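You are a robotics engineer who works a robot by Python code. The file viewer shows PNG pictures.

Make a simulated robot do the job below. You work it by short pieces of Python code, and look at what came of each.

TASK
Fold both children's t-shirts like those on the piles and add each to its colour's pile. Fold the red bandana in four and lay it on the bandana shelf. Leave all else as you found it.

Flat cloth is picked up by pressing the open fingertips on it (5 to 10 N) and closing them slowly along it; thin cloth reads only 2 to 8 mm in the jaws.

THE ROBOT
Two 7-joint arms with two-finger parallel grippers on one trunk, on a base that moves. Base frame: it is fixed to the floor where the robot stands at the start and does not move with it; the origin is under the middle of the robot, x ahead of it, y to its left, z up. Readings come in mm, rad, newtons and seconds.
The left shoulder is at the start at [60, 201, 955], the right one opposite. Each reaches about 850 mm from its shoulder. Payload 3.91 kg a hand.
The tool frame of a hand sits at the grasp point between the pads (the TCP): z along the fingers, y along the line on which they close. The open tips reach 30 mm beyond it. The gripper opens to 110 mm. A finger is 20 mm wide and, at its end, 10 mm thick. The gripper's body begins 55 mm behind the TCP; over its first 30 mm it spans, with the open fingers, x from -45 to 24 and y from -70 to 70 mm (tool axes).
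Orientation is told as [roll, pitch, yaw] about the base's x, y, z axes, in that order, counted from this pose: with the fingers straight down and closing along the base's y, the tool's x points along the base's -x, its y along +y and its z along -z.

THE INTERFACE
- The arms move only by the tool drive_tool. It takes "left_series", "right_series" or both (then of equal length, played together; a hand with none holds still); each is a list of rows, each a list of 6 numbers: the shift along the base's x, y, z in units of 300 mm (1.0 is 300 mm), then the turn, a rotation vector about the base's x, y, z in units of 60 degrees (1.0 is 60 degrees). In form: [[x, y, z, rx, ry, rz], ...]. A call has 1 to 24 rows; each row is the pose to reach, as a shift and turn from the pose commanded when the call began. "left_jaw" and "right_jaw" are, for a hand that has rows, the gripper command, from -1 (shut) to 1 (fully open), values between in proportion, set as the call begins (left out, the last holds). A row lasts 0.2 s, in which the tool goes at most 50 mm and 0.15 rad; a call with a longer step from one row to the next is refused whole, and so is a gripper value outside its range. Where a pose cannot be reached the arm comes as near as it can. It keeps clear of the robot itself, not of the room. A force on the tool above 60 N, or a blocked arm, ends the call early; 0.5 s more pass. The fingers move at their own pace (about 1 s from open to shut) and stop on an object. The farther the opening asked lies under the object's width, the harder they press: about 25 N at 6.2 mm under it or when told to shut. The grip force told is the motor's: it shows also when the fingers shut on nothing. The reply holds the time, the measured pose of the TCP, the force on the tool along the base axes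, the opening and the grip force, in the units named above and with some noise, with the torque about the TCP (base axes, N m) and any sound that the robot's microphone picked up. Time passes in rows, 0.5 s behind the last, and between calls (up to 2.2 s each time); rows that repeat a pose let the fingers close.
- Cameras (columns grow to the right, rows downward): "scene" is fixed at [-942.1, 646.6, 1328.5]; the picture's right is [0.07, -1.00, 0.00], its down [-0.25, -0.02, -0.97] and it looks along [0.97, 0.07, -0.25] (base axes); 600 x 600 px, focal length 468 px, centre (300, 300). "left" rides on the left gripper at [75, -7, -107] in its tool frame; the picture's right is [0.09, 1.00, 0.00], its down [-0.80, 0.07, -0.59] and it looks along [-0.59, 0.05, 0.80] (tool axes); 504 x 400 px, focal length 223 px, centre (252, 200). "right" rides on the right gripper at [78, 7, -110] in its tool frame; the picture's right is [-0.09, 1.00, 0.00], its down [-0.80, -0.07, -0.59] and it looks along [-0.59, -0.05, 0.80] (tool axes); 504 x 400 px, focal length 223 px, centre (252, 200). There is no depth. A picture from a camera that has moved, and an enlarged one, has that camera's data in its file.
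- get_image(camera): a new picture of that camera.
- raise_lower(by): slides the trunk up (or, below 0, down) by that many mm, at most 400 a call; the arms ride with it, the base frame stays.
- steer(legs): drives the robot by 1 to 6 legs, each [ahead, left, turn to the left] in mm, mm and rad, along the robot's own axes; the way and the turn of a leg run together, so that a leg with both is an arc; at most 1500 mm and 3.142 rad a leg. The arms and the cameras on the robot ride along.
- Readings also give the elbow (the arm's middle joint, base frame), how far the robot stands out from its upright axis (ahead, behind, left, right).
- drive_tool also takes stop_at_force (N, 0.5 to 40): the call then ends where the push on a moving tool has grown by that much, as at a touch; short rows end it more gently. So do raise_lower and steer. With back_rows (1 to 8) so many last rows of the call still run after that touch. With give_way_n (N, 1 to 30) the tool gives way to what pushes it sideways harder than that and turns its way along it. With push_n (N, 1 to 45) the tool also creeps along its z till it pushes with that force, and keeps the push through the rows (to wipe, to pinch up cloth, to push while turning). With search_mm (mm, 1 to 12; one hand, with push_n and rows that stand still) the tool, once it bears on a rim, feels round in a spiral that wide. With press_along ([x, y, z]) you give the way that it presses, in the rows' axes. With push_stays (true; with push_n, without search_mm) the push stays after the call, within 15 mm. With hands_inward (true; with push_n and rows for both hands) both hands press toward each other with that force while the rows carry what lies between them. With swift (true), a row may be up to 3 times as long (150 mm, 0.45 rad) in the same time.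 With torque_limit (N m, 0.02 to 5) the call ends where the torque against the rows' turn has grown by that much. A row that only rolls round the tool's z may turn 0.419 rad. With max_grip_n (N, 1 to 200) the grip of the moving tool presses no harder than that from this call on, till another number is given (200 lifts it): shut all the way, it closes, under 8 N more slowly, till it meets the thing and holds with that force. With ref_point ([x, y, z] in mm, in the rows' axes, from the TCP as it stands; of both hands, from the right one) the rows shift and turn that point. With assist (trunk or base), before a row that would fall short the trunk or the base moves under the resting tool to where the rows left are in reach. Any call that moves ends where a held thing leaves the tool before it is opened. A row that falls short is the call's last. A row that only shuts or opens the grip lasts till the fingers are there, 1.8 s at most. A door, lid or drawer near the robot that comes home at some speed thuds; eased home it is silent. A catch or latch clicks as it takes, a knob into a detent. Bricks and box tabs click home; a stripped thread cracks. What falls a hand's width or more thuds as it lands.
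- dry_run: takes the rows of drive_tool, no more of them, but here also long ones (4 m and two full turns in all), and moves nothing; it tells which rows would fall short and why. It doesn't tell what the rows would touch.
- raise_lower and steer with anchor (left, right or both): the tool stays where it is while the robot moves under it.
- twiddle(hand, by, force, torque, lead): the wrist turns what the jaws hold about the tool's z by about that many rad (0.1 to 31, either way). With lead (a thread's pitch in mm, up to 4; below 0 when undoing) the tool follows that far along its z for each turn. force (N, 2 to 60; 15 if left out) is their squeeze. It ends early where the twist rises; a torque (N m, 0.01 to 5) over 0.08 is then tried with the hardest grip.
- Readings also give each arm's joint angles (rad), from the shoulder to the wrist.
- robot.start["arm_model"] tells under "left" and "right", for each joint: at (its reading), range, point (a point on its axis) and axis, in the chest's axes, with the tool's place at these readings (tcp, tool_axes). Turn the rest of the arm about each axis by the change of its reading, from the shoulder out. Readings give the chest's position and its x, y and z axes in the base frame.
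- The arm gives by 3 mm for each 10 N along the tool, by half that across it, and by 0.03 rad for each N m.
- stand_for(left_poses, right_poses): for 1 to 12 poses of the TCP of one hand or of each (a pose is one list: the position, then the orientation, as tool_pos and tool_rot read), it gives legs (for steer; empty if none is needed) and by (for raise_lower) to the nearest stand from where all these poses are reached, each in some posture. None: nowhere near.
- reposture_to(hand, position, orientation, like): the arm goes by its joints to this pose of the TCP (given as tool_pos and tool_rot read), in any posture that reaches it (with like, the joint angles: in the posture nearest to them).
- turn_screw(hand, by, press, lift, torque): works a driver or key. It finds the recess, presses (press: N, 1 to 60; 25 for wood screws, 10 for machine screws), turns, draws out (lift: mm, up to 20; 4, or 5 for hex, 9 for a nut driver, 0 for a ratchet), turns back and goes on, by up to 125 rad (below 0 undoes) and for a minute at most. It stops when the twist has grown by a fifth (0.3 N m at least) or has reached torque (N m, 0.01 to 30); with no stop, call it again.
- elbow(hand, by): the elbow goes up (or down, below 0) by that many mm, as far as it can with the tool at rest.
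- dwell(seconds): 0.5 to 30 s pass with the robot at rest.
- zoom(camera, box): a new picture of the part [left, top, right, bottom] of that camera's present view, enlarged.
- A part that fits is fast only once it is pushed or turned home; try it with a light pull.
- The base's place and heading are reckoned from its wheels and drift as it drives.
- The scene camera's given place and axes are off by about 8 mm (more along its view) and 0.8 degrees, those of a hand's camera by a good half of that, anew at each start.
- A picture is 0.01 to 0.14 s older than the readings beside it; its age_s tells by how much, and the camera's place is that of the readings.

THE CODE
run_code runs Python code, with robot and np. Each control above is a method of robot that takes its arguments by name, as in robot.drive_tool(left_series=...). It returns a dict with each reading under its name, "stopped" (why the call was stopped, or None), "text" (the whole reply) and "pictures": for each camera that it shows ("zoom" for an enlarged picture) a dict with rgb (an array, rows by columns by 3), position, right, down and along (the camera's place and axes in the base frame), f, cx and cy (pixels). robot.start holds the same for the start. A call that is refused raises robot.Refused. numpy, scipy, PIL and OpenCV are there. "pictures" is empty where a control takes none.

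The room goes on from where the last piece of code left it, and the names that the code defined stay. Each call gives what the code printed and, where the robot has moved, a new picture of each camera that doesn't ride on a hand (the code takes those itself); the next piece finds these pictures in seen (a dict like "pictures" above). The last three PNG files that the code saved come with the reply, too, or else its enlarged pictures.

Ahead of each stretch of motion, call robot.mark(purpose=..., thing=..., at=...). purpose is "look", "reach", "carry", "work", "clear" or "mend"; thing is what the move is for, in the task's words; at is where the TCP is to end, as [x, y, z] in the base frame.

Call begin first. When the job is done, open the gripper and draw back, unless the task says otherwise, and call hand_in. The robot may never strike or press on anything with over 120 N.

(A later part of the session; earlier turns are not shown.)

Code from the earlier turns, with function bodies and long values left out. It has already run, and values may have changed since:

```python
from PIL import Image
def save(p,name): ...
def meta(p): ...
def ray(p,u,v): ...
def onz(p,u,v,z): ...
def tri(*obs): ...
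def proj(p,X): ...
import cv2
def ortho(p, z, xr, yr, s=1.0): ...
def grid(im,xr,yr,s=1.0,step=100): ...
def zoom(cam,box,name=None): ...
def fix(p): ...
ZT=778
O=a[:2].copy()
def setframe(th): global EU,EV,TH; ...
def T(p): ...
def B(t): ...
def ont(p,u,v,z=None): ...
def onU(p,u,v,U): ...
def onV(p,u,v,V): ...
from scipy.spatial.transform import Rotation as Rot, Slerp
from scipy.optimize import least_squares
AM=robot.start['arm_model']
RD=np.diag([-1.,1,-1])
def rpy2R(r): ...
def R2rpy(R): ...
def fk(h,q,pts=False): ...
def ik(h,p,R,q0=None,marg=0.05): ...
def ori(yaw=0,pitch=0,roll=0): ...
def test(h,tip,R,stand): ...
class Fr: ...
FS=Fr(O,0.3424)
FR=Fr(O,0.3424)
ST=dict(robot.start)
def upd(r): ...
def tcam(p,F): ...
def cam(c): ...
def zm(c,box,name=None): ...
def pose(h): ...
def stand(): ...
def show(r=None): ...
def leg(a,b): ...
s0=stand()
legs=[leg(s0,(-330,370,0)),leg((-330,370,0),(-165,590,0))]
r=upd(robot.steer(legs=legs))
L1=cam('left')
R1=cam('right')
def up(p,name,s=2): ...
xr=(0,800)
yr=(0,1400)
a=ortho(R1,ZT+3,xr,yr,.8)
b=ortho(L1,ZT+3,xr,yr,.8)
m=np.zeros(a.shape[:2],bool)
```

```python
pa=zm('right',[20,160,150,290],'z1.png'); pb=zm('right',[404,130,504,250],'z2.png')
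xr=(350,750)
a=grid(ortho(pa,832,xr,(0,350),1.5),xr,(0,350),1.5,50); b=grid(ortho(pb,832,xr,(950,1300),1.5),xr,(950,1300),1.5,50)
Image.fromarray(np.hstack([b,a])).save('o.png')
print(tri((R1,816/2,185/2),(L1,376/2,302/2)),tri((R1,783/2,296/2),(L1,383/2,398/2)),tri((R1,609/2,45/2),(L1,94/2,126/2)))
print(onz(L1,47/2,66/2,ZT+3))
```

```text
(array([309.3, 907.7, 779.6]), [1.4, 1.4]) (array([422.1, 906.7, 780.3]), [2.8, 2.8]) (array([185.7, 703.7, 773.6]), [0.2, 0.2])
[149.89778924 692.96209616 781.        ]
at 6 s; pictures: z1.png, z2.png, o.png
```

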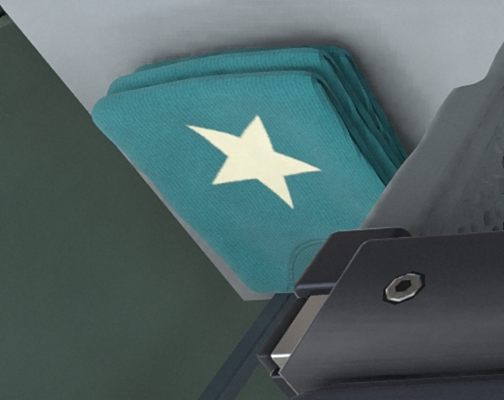

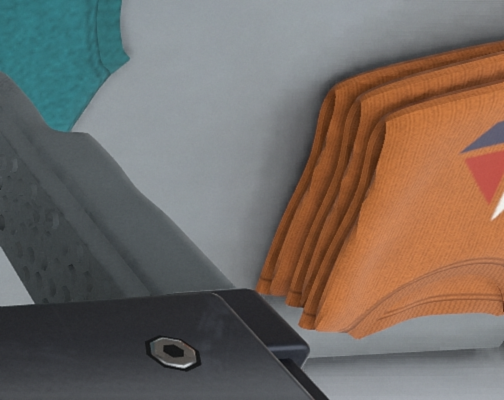

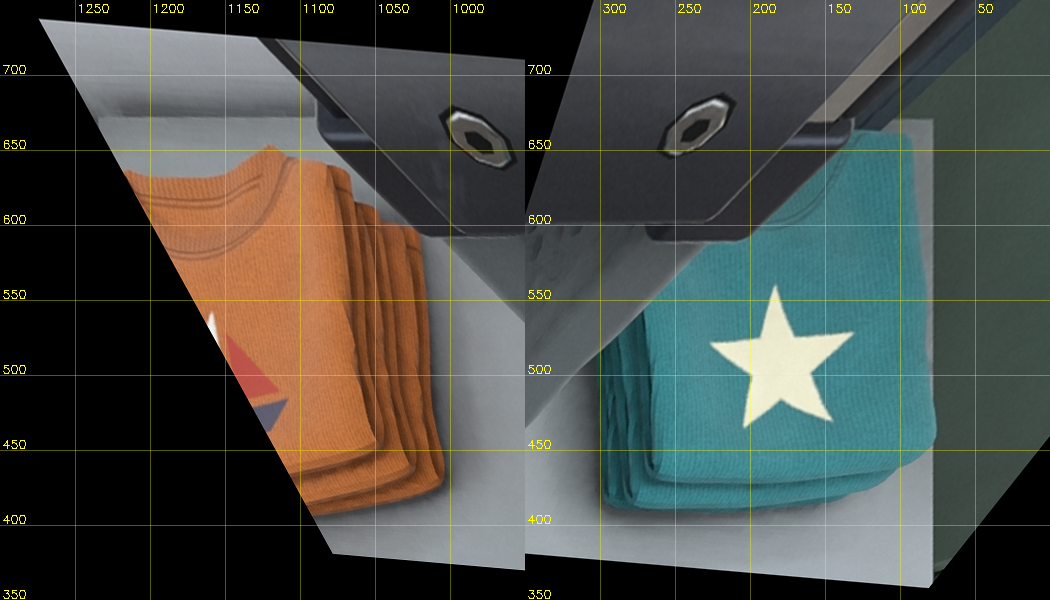

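```python
from scipy.interpolate import PchipInterpolator, CubicSpline
def jaw(mm): return float(np.clip(-1+2*mm/110,-1,1))
def wp_path(h,wps,knots=None):
    p0,R0=pose(h)
    P=[p0]+[np.array(w[0],float) for w in wps]; Rs=[R0]+[w[1] for w in wps]
    if knots is None:
        d=[max(np.linalg.norm(P[i+1]-P[i]),330*Rot.from_matrix(Rs[i+1]@Rs[i].T).magnitude(),1e-3) for i in range(len(P)-1)]
        k=np.r_[0,np.cumsum(d)];k/=k[-1]
    else: k=np.r_[0,knots]
    sp=PchipInterpolator(k,np.array(P)); sl=Slerp(k,Rot.from_matrix(np.array(Rs)))
    return lambda s:(sp(s),sl(min(max(s,0),1)).as_matrix())
def timelaw(n,ramp=0.25):
    t=np.linspace(0,1,2001); v=np.minimum(1,np.minimum(t,1-t)/ramp+0.15); s=np.cumsum(v); s=(s-s[0])/(s[-1]-s[0])
    return np.interp(np.arange(1,n+1)/n,t,s)
def mkrows(h,poses):
    p0,R0=pose(h); t0=p0-30*R0[:,2]; rows=[]
    for p,R in poses:
        d=FR.R@((p-30*R[:,2])-t0); rv=FR.R@Rot.from_matrix(R@R0.T).as_rotvec()
        rows.append(np.r_[d/300,rv/(np.pi/3)].tolist())
    return rows
def maxstep(rows):
    a=np.vstack([np.zeros(6),rows]); dp=np.linalg.norm(np.diff(a[:,:3],axis=0),axis=1).max()*300
    r=Rot.from_rotvec(a[:,3:]*np.pi/3); dr=(r[1:]*r[:-1].inv()).magnitude().max()
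    return dp,dr
def plan(paths,v=46,w=0.14,nmin=2,ramp=0.25):
    for n in range(nmin,80):
        ss=timelaw(n,ramp); ps={h:[f(s) for s in ss] for h,f in paths.items()}
        ms=[maxstep(mkrows(h,ps[h])) for h in ps]
        if max(m[0] for m in ms)<=v and max(m[1] for m in ms)<=w: return ps
    raise Exception('too long')
def run(ps,lj=None,rj=None,dry=False,hold=0,quiet=False,**kw):
    ps={h:list(p)+[p[-1]]*hold for h,p in ps.items()}
    n=len(next(iter(ps.values())))
    if dry:
        idx=np.unique(np.linspace(0,n-1,min(n,24)).round().astype(int))
        r=robot.dry_run(**{h+'_series':mkrows(h,[p[i] for i in idx]) for h,p in ps.items()}); print(n,'rows;',r['text']); return r
    nc=int(np.ceil(n/24)); cuts=np.linspace(0,n,nc+1).round().astype(int)
    for c in range(nc):
        a={h+'_series':mkrows(h,p[cuts[c]:cuts[c+1]]) for h,p in ps.items()}
        if c==0:
            if lj is not None: a['left_jaw']=jaw(lj)
            if rj is not None: a['right_jaw']=jaw(rj)
        r=upd(robot.drive_tool(**a,**kw))
        if r['stopped']: break
    if not quiet or r['stopped']: show(r)
    return r
def go(left=None,right=None,lk=None,rk=None,v=46,w=0.14,nmin=2,ramp=0.25,**kw):
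    paths={}
    if left is not None: paths['left']=left if callable(left) else wp_path('left',left,lk)
    if right is not None: paths['right']=right if callable(right) else wp_path('right',right,rk)
    return run(plan(paths,v,w,nmin,ramp),**kw)
def mark(purpose,thing,tip):
    robot.mark(purpose=purpose,thing=thing,at=FR.B(np.array(tip,float)+[0,0,30]).round().tolist())
PL=ori(0,30,0);PR=ori(0,18,0)
l=[((560,800,880),ori(0,26,0)),((626,772,805),PL)]; r_=[((490,470,890),ori(0,15,0)),((536,444,803),PR)]
go(l,r_,dry=True)
```

```text
16 rows; every row is in reach
at 6 s; pictures: scene
```

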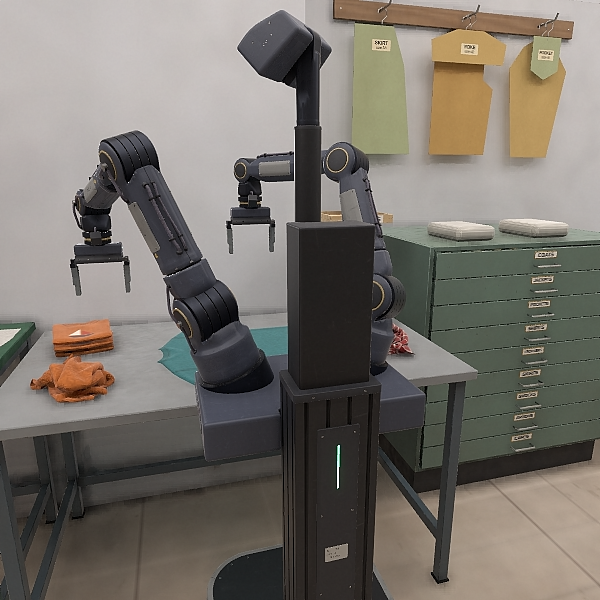

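```python
mark('reach','teal t-shirt',(626,772,805))
go(l,r_,lj=38,rj=38)
def both(name='b.png',s=1.5):
    a=cam('left');b=cam('right')
    im=np.hstack([a['rgb'][::-1,::-1],b['rgb'][::-1,::-1]])
    Image.fromarray(cv2.resize(im,None,fx=s,fy=s,interpolation=cv2.INTER_CUBIC)).save(name)
    return a,b
def top(p,xr,yr,s=1.5,z=None,step=50): return grid(ortho(p,ZT+3 if z is None else z,xr,yr,s),xr,yr,s,step)
L2,R2=both()
Image.fromarray(np.hstack([top(L2,(450,700),(620,920),2),top(R2,(380,630),(300,600),2)])).save('o.png')
```

```text
left tip [625.2 771.2 805.7] z [ 0.5   0.   -0.86] y [0. 1. 0.] F [-0.  -0.3  0.2] open 38.2 grip 0.1 q [ 0.01  1.33 -0.01  0.65 -0.48  0.66  0.2 ]
right tip [534.3 442.4 804.2] z [ 0.31  0.   -0.95] y [-0.  1. -0.] F [-0.1  0.1 -0.2] open 37.8 grip 0.1 q [-0.17  1.19 -0.16  0.98 -0.34  0.72  0.3 ]
t 10.7 stand [-1.66226e+02  5.68621e+02  6.00000e-03] chest z 1054.7
at 11 s; pictures: scene, b.png, o.png
```

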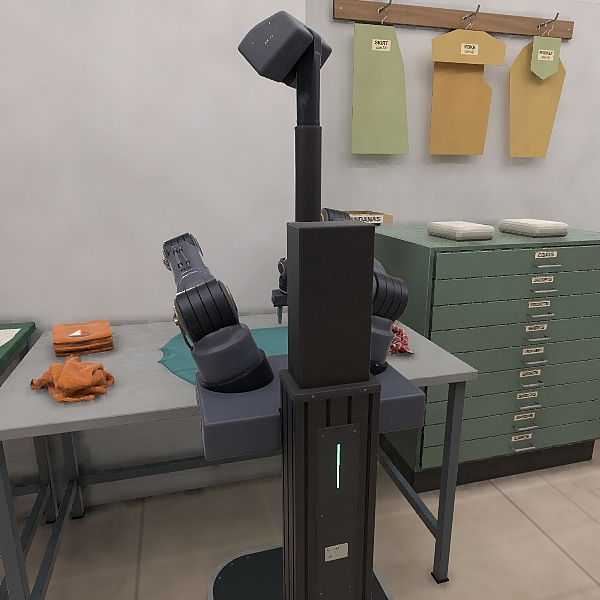

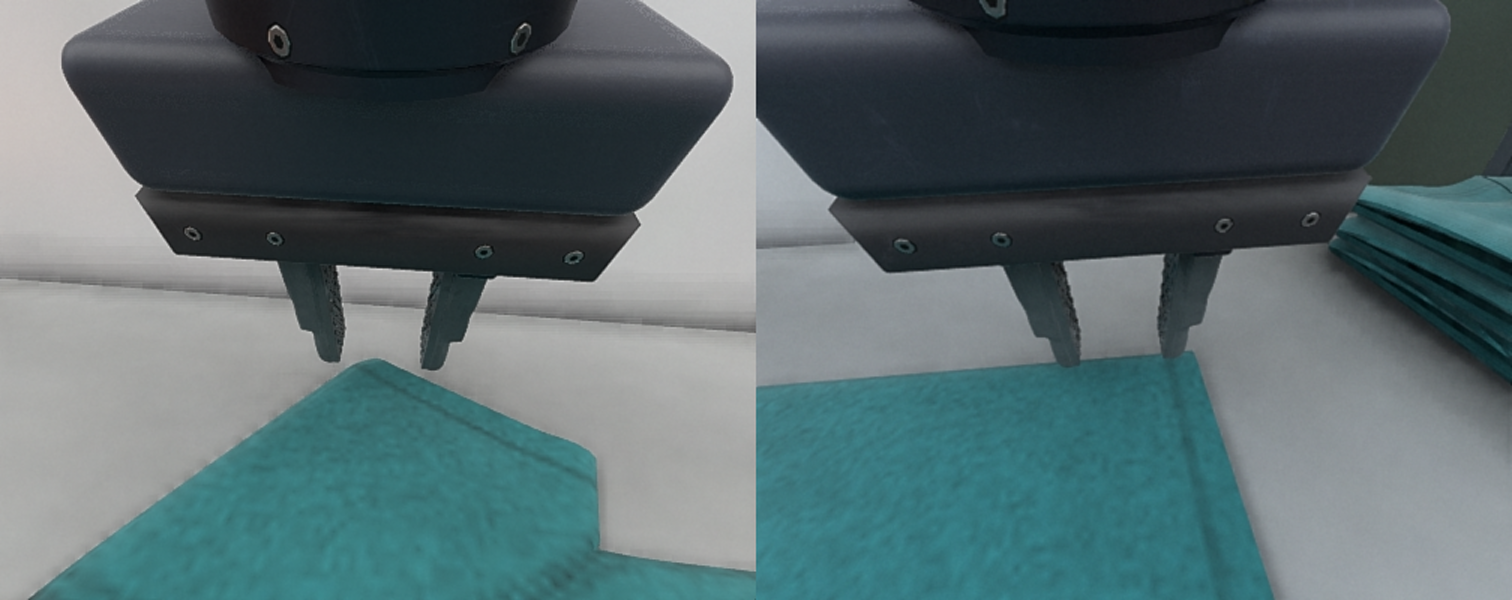

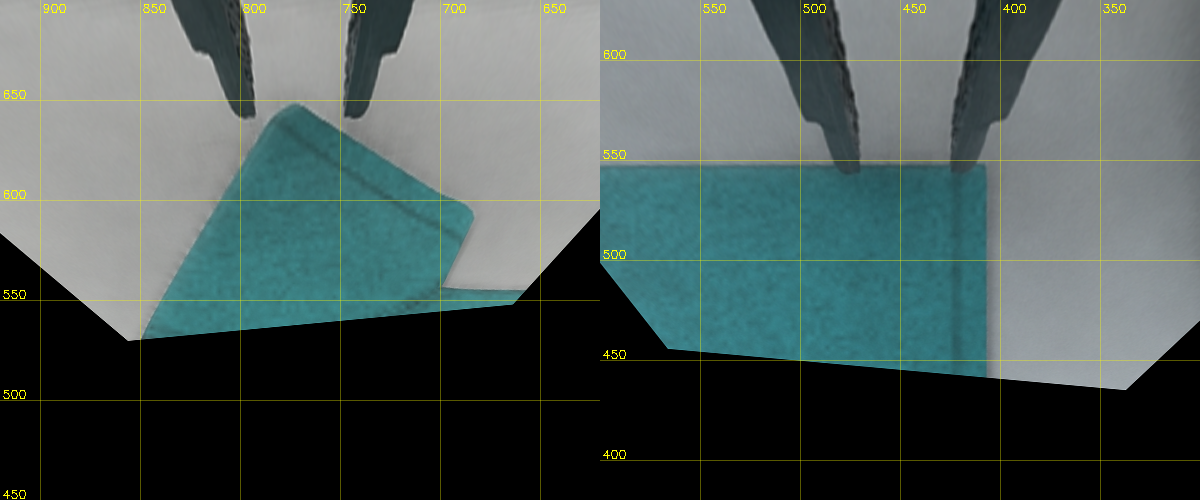

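```python
mark('reach','teal t-shirt',(625,763,783))
ps={'left':[((625,766,800),PL),((624,763,797),PL)]+[((624,763,797),PL)]*6,'right':[((535,441,799),PR),((535,440,796),PR)]+[((535,440,796),PR)]*6}
ps={h:[(np.array(p,float),R) for p,R in v] for h,v in ps.items()}
r=run(ps,push_n=7,press_along=[0,0,-1]); print(r['text'])
L2,R2=both()
```

```text
left tip [624.1 762.6 787.1] z [ 0.5  -0.   -0.87] y [-0.  1. -0.] F [ 1.  -0.2  6.2] open 38.2 grip 0.1 q [ 0.01  1.37 -0.01  0.63 -0.48  0.64  0.22]
right tip [535.9 440.3 785.2] z [ 0.32 -0.   -0.95] y [-0.  1. -0.] F [-2.  -0.5  8.3] open 37.8 grip 0.0 q [-0.16  1.23 -0.17  0.97 -0.34  0.68  0.3 ]
t 12.6 stand [-1.66226e+02  5.68621e+02  6.00000e-03] chest z 1054.9
time: 12.6
left_tool_pos: [680.5, 1144.3, 813.1]
left_tool_rot: [-0.002, -0.525, 0.346]
left_force: [1.0, 0.1, 6.2]
left_mean force: [-0.09, -0.3, 4.19]
left_ft_torque: [0.07, -0.02, 0.03]
left_opening: 38.2
left_grip_force: 0.1
left_joint angles: [0.007, 1.374, -0.014, 0.63, -0.483, 0.641, 0.215]
left_elbow: [302.0, 1051.0, 1117.0]
right_tool_pos: [710.8, 813.0, 813.7]
right_tool_rot: [-0.002, -0.321, 0.344]
right_force: [-1.7, -1.1, 8.3]
right_mean force: [-0.37, -0.24, 4.77]
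right_ft_torque: [-0.03, 0.05, 0.0]
right_opening: 37.8
right_grip_force: 0.0
right_joint angles: [-0.157, 1.225, -0.169, 0.974, -0.342, 0.682, 0.305]
right_elbow: [428.0, 650.0, 1180.0]
left joints allow a turn about the tool's z of: [3.316, -3.142]
right joints allow a turn about the tool's z of: [3.142, -3.665]
trunk travel left (down, up): [-499.0, 91.0]
robot x, y, heading: [15.3, 701.3, 0.348]
stands out: [800.0, 290.0, 290.0, 290.0]
chest position: [11.8, 706.6, 1054.9]
chest axes: [[0.9409, 0.3385, -0.002], [-0.3385, 0.9409, -0.0001], [0.0018, 0.0008, 1.0]]
at 13 s; pictures: scene, b.png
```

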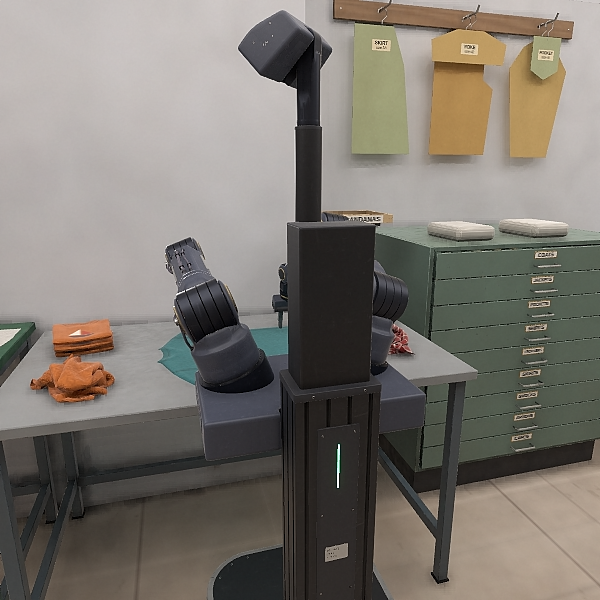

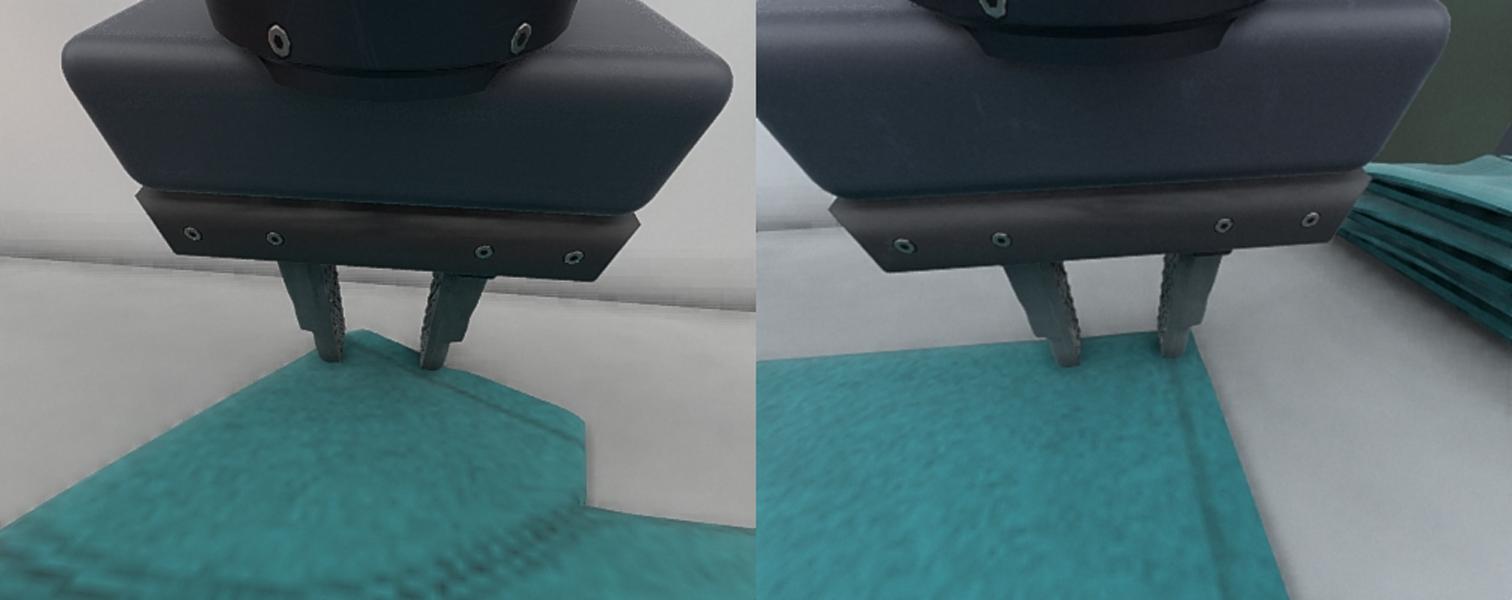

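```python
ZT=780
def shift_rows(d,n,start=1,dur=4):
    return [np.r_[FR.R@np.array(d,float)*np.clip((i+1-start)/dur,0,1)/300,0,0,0].tolist() for i in range(n)]
mark('work','teal t-shirt',(625,758,787))
r=upd(robot.drive_tool(left_series=shift_rows([0,-4,0],8),right_series=shift_rows([0,12,0],8),left_jaw=-1,right_jaw=-1,max_grip_n=25,push_n=7,press_along=[0,0,-1])); show(r)
L2,R2=both()
```

```text
left tip [624.3 759.7 787.1] z [ 0.5   0.   -0.87] y [-0.  1.  0.] F [0.4 1.  6.6] open 3.1 grip 24.2 q [-0.    1.38 -0.02  0.63 -0.48  0.64  0.23]
right tip [536.3 451.3 785.2] z [ 0.32  0.   -0.95] y [0. 1. 0.] F [ 0.2 -1.3  7. ] open 4.3 grip 16.3 q [-0.18  1.23 -0.17  0.96 -0.34  0.69  0.32]
t 16.8 stand [-1.66226e+02  5.68621e+02  6.00000e-03] chest z 1054.8
at 17 s; pictures: scene, b.png
```

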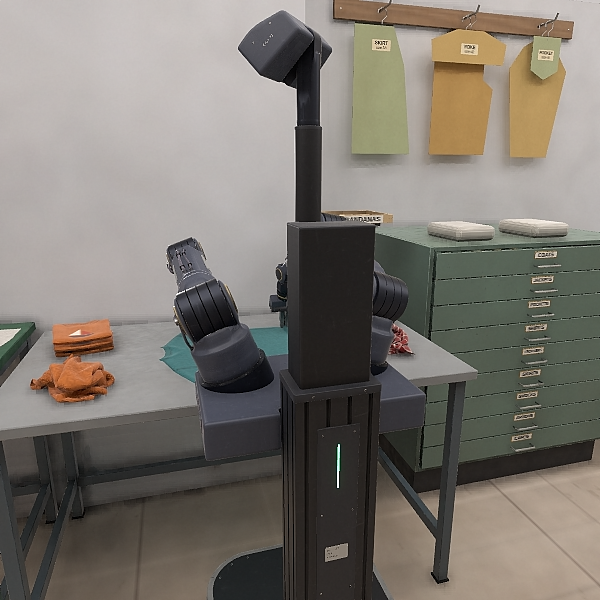

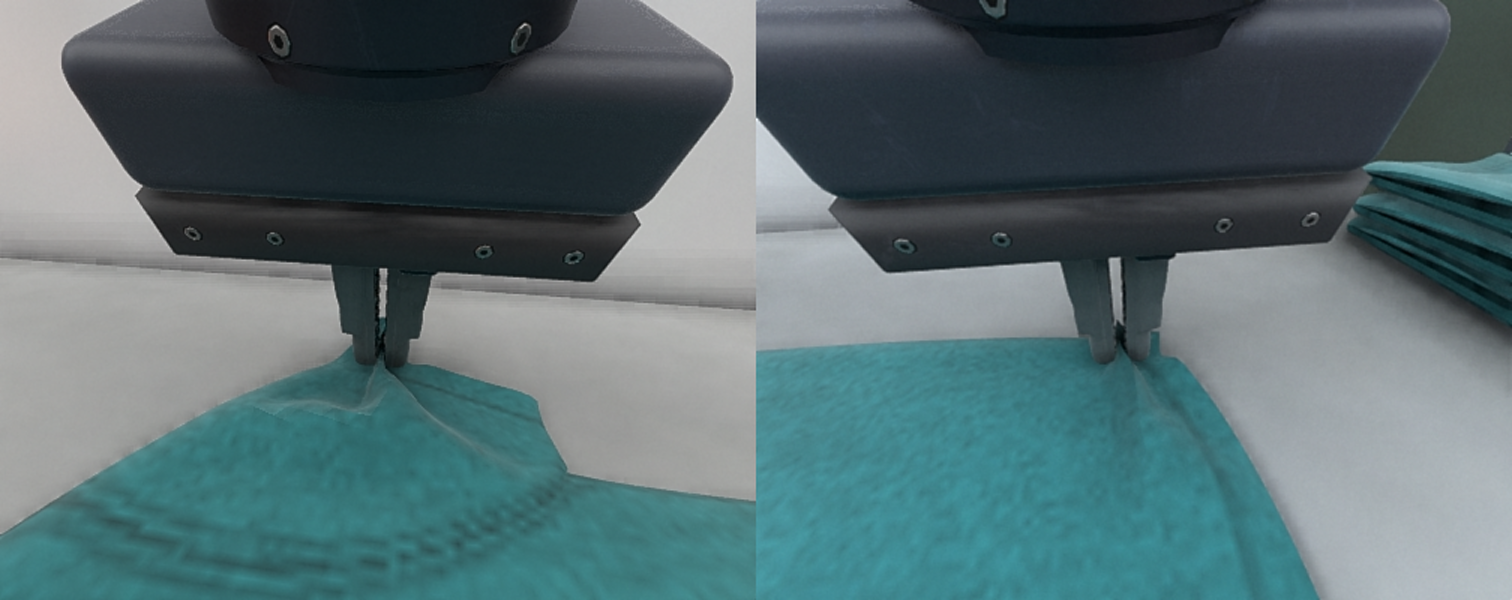

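```python
def arc(h,end,H,Rend,lift=0.0):
    p0,R0=pose(h); end=np.array(end,float); sl=Slerp([0,1],Rot.from_matrix([R0,Rend]))
    def f(s):
        a=np.pi*s; k=(1-np.cos(a))/2
        k=0.8*k+0.2*s
        p=p0+(end-p0)*k; p[2]=p0[2]+(end[2]-p0[2])*s+H*np.sin(a)
        return p,sl(np.clip(s,0,1)).as_matrix()
    return f
fl=arc('left',(325,762,803),130,ori(0,48,0)); fr=arc('right',(410,450,802),56,ori(0,48,0))
go(fl,fr,v=36,dry=True)
mark('work','teal t-shirt',(325,762,803))
go(fl,fr,v=36)
L2,R2=both()
```

```text
16 rows; every row is in reach
left tip [323.6 761.3 798.7] z [ 0.74 -0.01 -0.67] y [ 0.    1.   -0.01] F [ 0.5 -0.8  0.5] open 3.1 grip 25.2 q [-0.6   1.11 -0.74  2.27 -0.12 -0.86  0.42]
right tip [408.7 451.2 798.8] z [ 0.74 -0.01 -0.67] y [ 0.01  1.   -0.  ] F [-0.4  0.6  0.4] open 3.9 grip 15.0 q [-0.79  1.26 -0.84  1.95 -0.11 -0.54  0.68]
t 21.2 stand [-1.66226e+02  5.68621e+02  6.00000e-03] chest z 1055.2
at 21 s; pictures: scene, b.png
```

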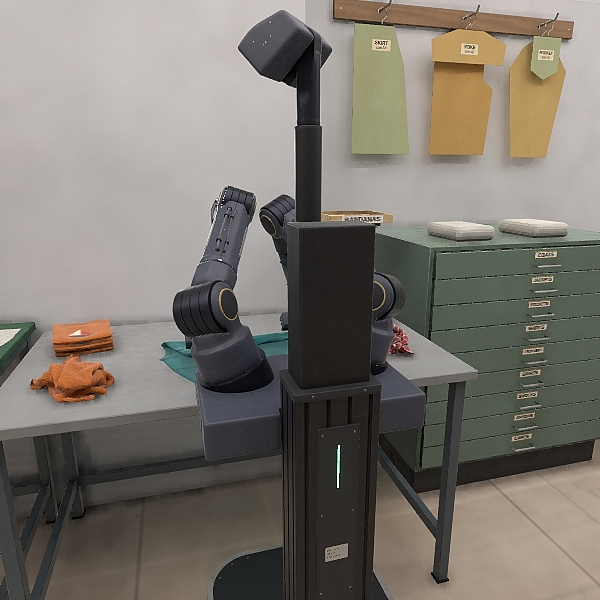

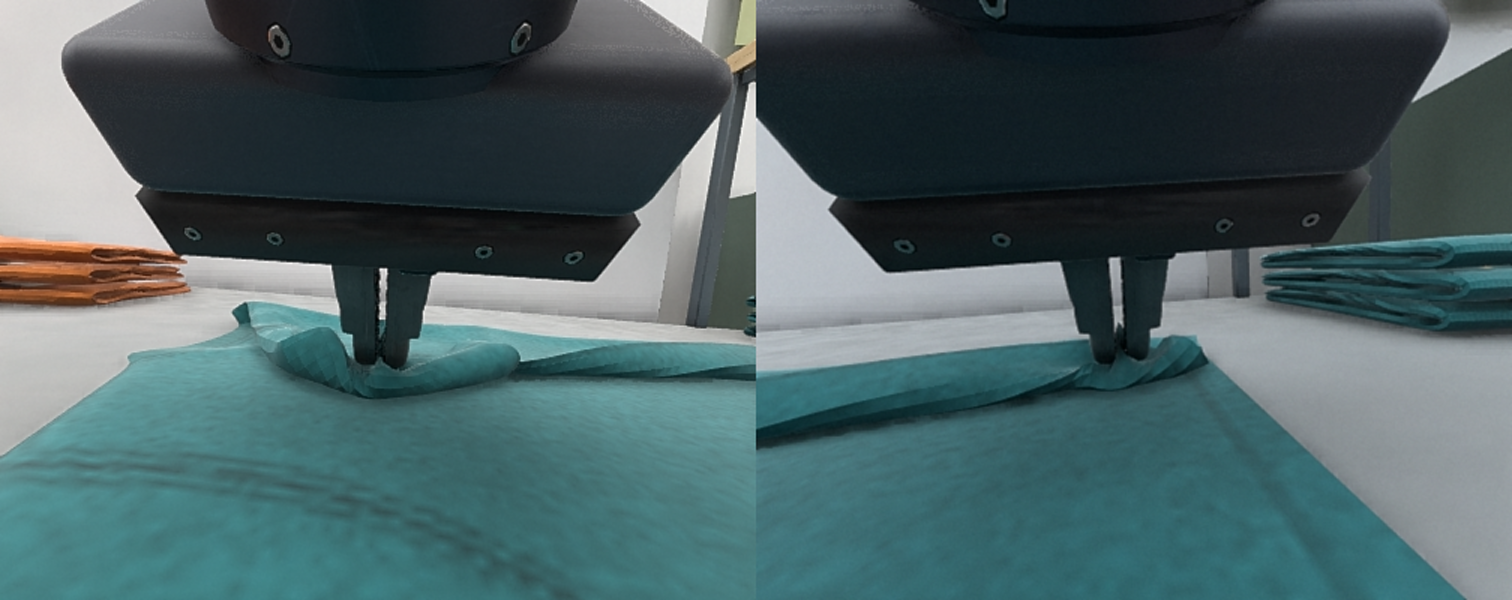

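```python
def bp(x,y,s=1.5):
    x/=s;y/=s
    return (504-(x-504 if x>=504 else x),400-y)
for z in (783,788,793): print(z,onz(R2,*bp(1210,362),z).round(),onz(L2,*bp(238,322),z).round(),onz(L2,*bp(128,358),z).round())
print(onV(R2,*bp(1210,362),407),onV(R2,*bp(1197,338),409))
print(onV if 0 else '')
def onpl(p,u,v,ax,val):
    o,d=ray(p,u,v); return (o+d*(val-o[ax])/d[ax]).round(1)
print('hem',onpl(R2,*bp(1210,362),1,407),onpl(R2,*bp(1197,338),1,409),onpl(R2,*bp(1440,575),2,783))
print('sh',onpl(L2,*bp(243,303),1,890),onpl(L2,*bp(236,318),1,890))
```

```text
783 [420. 410. 783.] [417. 872. 783.] [315. 876. 783.]
788 [404. 415. 788.] [393. 861. 788.] [301. 864. 788.]
793 [388. 419. 793.] [369. 850. 793.] [287. 852. 793.]
[-231.   407.   912.1] [-250.2  409.   897.2]

hem [431.9 407.  779.3] [451.4 409.  789. ] [297.7 408.7 783. ]
sh [462.4 890.  791.1] [449.9 890.  779.4]
at 21 s; pictures: none, as the robot has not moved
```

```python
def release_go(left=None,right=None,lj=None,rj=None,wait=3,**kw):
    paths={}
    if left is not None: paths['left']=wp_path('left',left)
    if right is not None: paths['right']=wp_path('right',right)
    dry=kw.pop('dry',False)
    ps=plan(paths,**kw)
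    ps={h:[pose(h)]*wait+p for h,p in ps.items()}
    return run(ps,lj=lj,rj=rj,dry=dry)
l=[((295,762,825),ori(0,44,0)),((190,765,970),ori(0,8,0))]; r_=[((380,451,825),ori(0,44,0)),((255,460,980),ori(0,8,0))]
release_go(l,r_,dry=True)
mark('clear','teal t-shirt',(190,765,970))
release_go(l,r_,lj=40,rj=40)
L2,R2=both()
Image.fromarray(np.hstack([top(L2,(50,600),(550,1000),1.3),top(R2,(50,600),(350,950),1.3)])).save('o.png')
```

```text
10 rows; every row is in reach
left tip [190.6 765.4 969.1] z [ 0.14  0.   -0.99] y [0. 1. 0.] F [ 0.  -0.2 -0.1] open 40.2 grip 0.1 q [-1.13  0.18 -0.98  2.17 -0.31  0.8   0.34]
right tip [255.4 459.9 979.4] z [ 0.14  0.   -0.99] y [-0.  1.  0.] F [ 0.3  0.1 -0.3] open 39.8 grip 0.1 q [-0.79  0.39 -0.5   1.92 -0.26  0.87  0.47]
t 25.1 stand [-1.66226e+02  5.68621e+02  6.00000e-03] chest z 1055.2
at 25 s; pictures: scene, b.png, o.png
```

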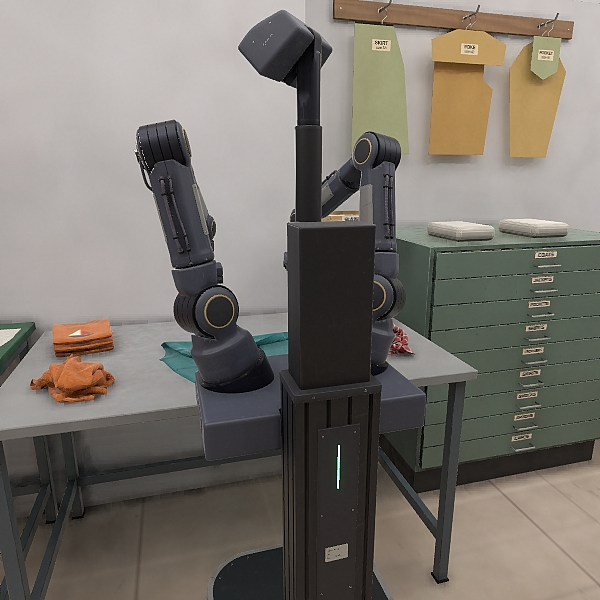

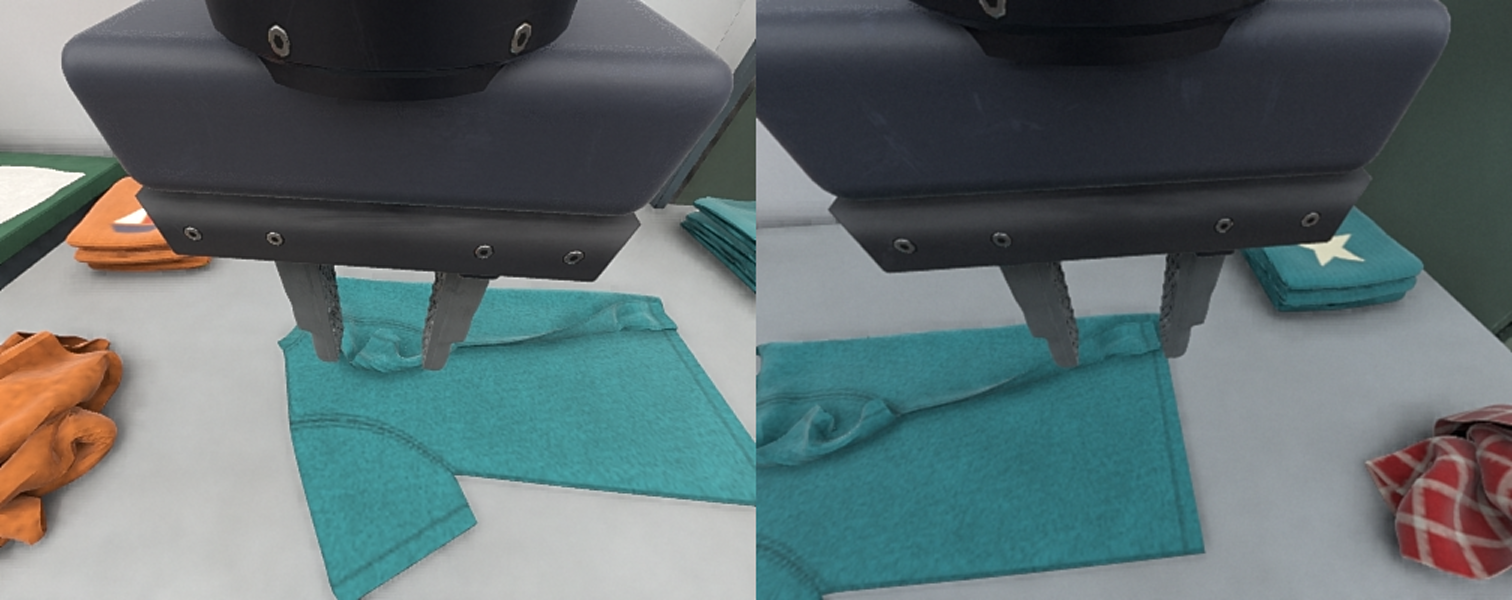

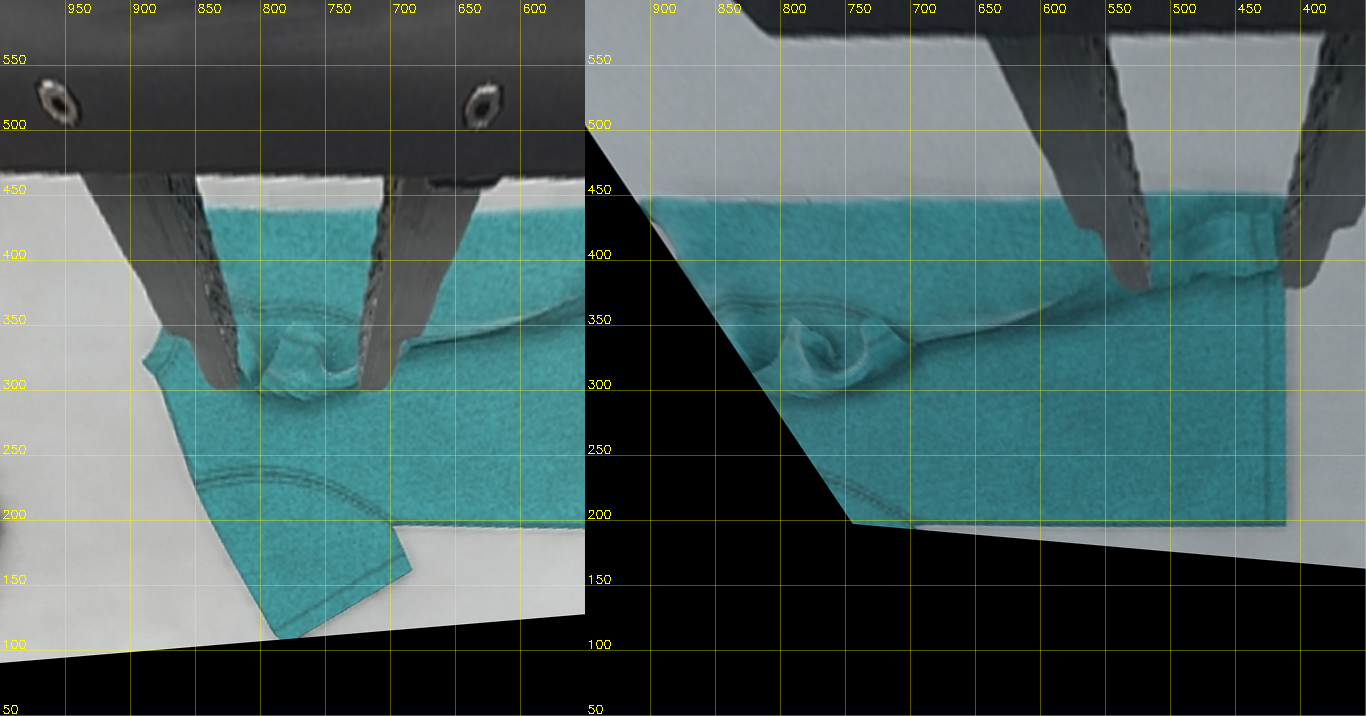

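```python
def zf(c,box,name):
    p=zm(c,box); Image.fromarray(cv2.resize(p['rgb'][::-1,::-1],None,fx=1.6,fy=1.6,interpolation=cv2.INTER_CUBIC)).save(name); return p
def zat(c,p,X,half,name):
    u,v=proj(p,X); b=[u-half,v-half*.8,u+half,v+half*.8]
    dx=max(0,-b[0])-max(0,b[2]-504); dy=max(0,-b[1])-max(0,b[3]-400)
    return zf(c,[b[0]+dx,b[1]+dy,b[2]+dx,b[3]+dy],name)
q1=zat('left',L2,(340,770,790),55,'z1.png')
q2=zat('right',R2,(340,770,790),55,'z2.png')
q3=zat('right',R2,(410,470,790),55,'z3.png')
```

```text
at 25 s; pictures: z1.png, z2.png, z3.png
```

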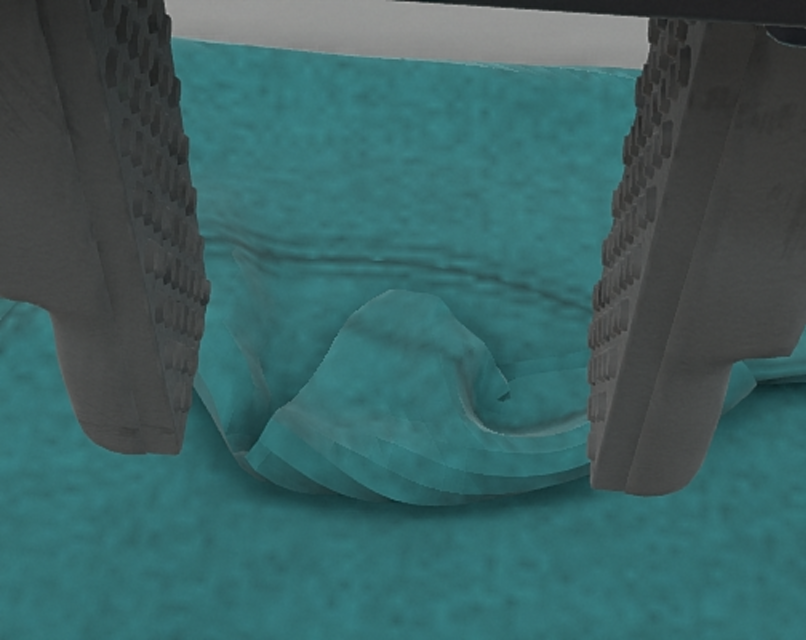

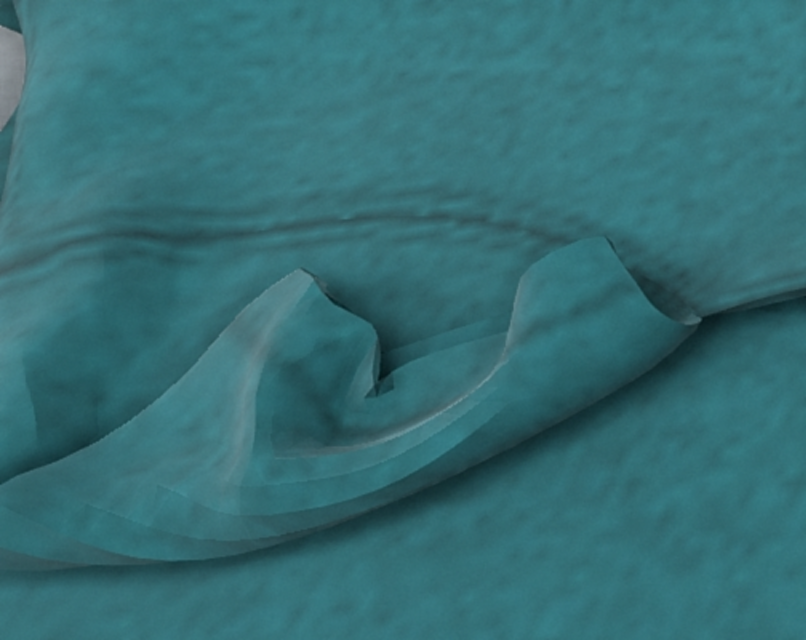

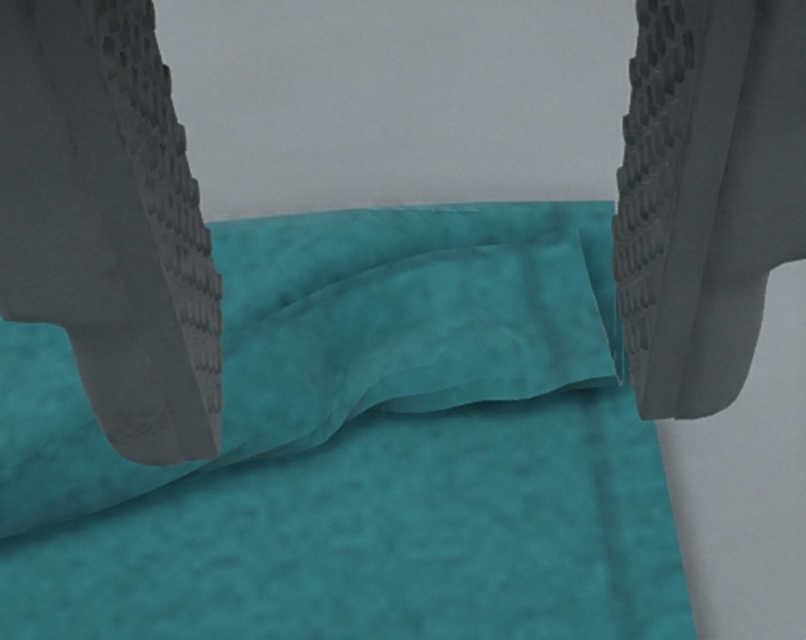

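```python
def zp(p,x,y): return (p,504-x/1.6,400-y/1.6)
q4=zat('left',L2,(410,450,790),36,'z1.png')
print('sleeve corner',tri(zp(q1,400,291),zp(q2,305,270)))
print('notch',tri(zp(q1,508,397),zp(q2,375,395)))
print('armpit',tri(zp(q1,755,385),zp(q2,700,320)))
for z in (785,790,795,800): print(z,onz(*zp(q3,580,228),z).round(),onz(*zp(q3,620,383),z).round(),onz(*zp(q3,612,203),z).round())
```

```text
sleeve corner (array([343.6, 770.8, 797.9]), [2.1, 2.1])
notch (array([316.4, 744.4, 795.3]), [1.6, 1.6])
armpit (array([327.5, 687.9, 792.5]), [2.1, 2.1])
785 [440. 422. 785.] [389. 418. 785.] [448. 412. 785.]
790 [435. 422. 790.] [385. 419. 790.] [443. 413. 790.]
795 [431. 423. 795.] [382. 420. 795.] [439. 414. 795.]
800 [427. 424. 800.] [378. 421. 800.] [434. 415. 800.]
at 25 s; pictures: z1.png
```

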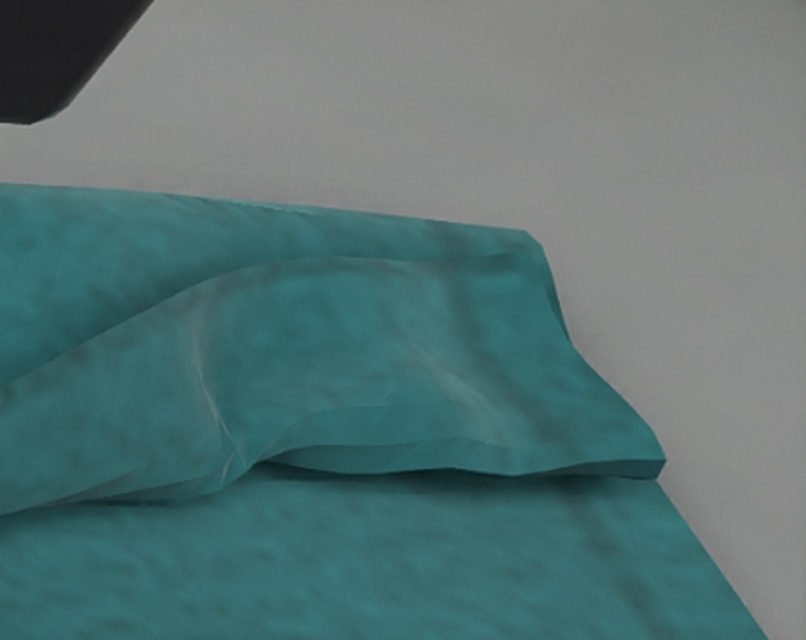

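```python
YL=ori(-90,0,0);YR=ori(90,0,0)
l=[((320,770,870),ori(-75,2,0)),((336,769,818),YL)]; r_=[((395,440,870),ori(75,2,0)),((420,436,815),YR)]
go(l,r_,dry=True)
mark('mend','teal t-shirt',(336,769,818))
go(l,r_,lj=28,rj=28)
L2,R2=both()
```

```text
14 rows; every row is in reach
left tip [335.7 768.  819. ] z [-0.  0. -1.] y [ 1.  0. -0.] F [ 0.1 -0.1  0.1] open 28.1 grip 0.1 q [-0.26  0.83 -0.34  1.64 -0.16  0.72 -1.43]
right tip [419.7 435.3 814.5] z [-0.  0. -1.] y [-1.  0.  0.] F [ 0.   0.  -0.2] open 28.1 grip 0.0 q [-0.14  1.03 -0.06  1.23 -0.37  0.96 -1.23]
t 28.9 stand [-1.66226e+02  5.68621e+02  6.00000e-03] chest z 1054.4
at 29 s; pictures: scene, b.png
```

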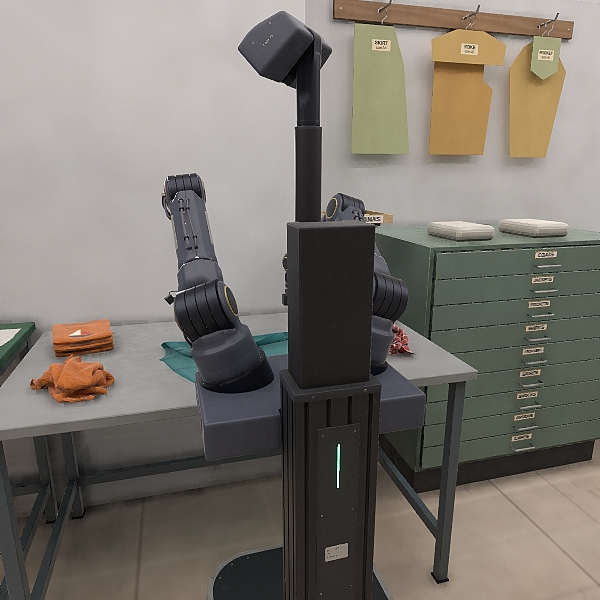

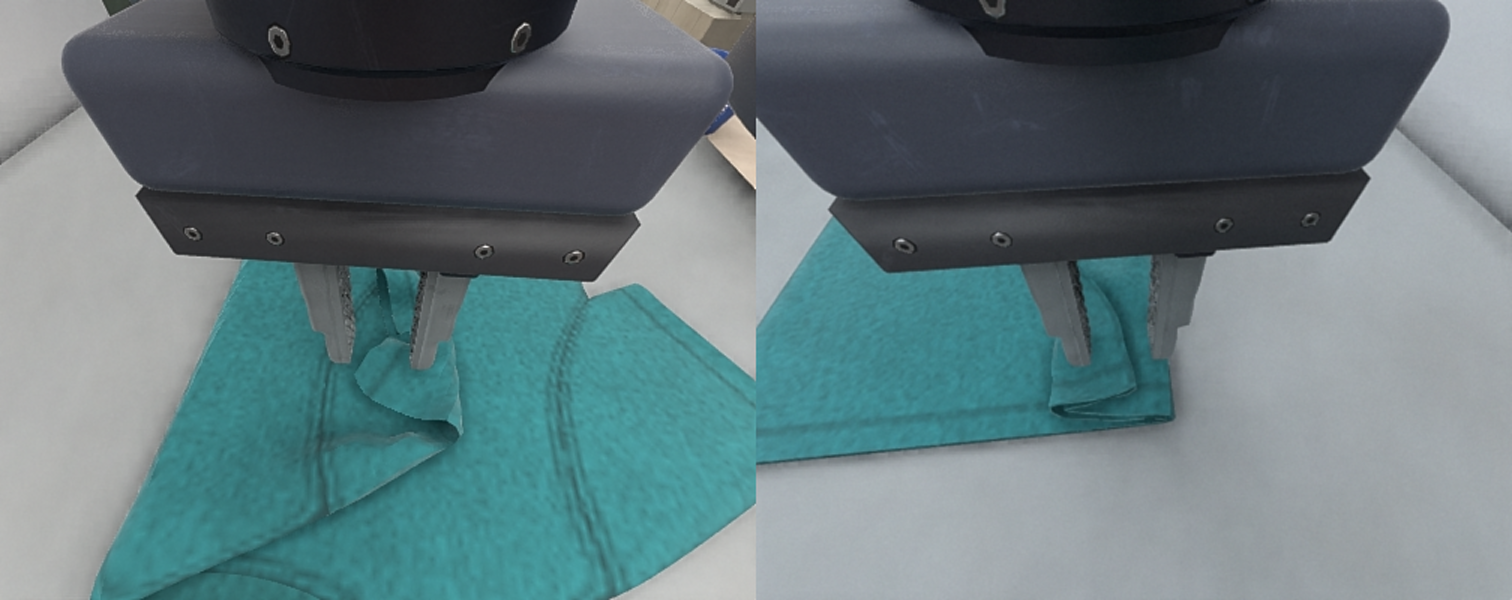

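```python
q5=zat('left',L2,(325,775,795),60,'z1.png')
q6=zat('right',R2,(415,425,792),60,'z2.png')
```

```text
at 29 s; pictures: z1.png, z2.png
```

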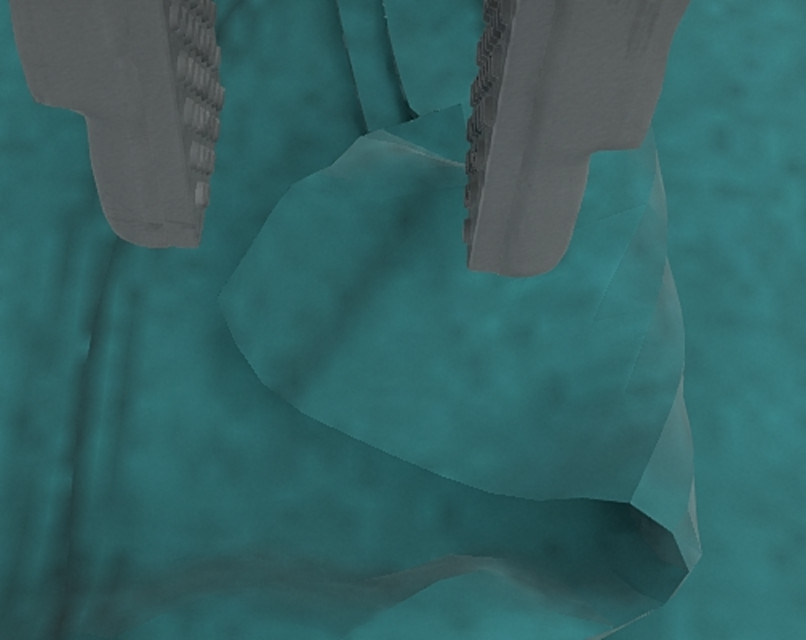

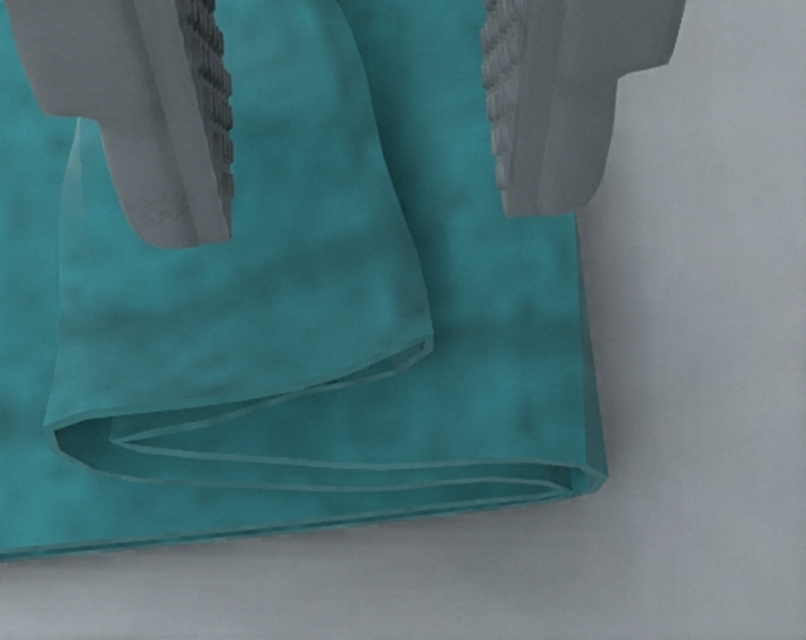

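```python
print('sleeve corner',tri(zp(q1,400,291),zp(q2,305,270),zp(q5,222,300)),tri(zp(q1,400,291),zp(q5,222,300)))
print('hem corner',tri(zp(q3,580,228),zp(q6,432,342)))
print('hem loop',tri(zp(q3,620,383),zp(q6,48,428)))
print('main fold',tri(zp(q3,612,203),zp(q6,604,478)))
print(onz(*zp(q6,380,150),795),onz(*zp(q6,0,556),782))
for p,h in ((q5,'left'),(q6,'right')):
    t,R=pose(h)
    for s in (1,-1):
        uv=proj(p,t+s*14*R[:,1]+10*R[:,0]); print(h,((np.array([504,400])-uv)*1.6).round())
```

```text
sleeve corner (array([345.7, 772.9, 794.7]), [2.9, 2.3, 1.4]) (array([346.9, 771.4, 789.8]), [0.9, 0.9])
hem corner (array([420.1, 420.9, 803.3]), [4.4, 4.4])
hem loop (array([377.8, 417. , 797.2]), [3.8, 3.8])
main fold (array([438.2, 409.2, 791.2]), [5.2, 5.2])
[414.13590254 444.97230219 795.        ] [368.25266024 404.98267376 782.        ]
left [167. 231.]
left [446. 253.]
right [308. 232.]
right [576. 209.]
at 29 s; pictures: none, as the robot has not moved
```

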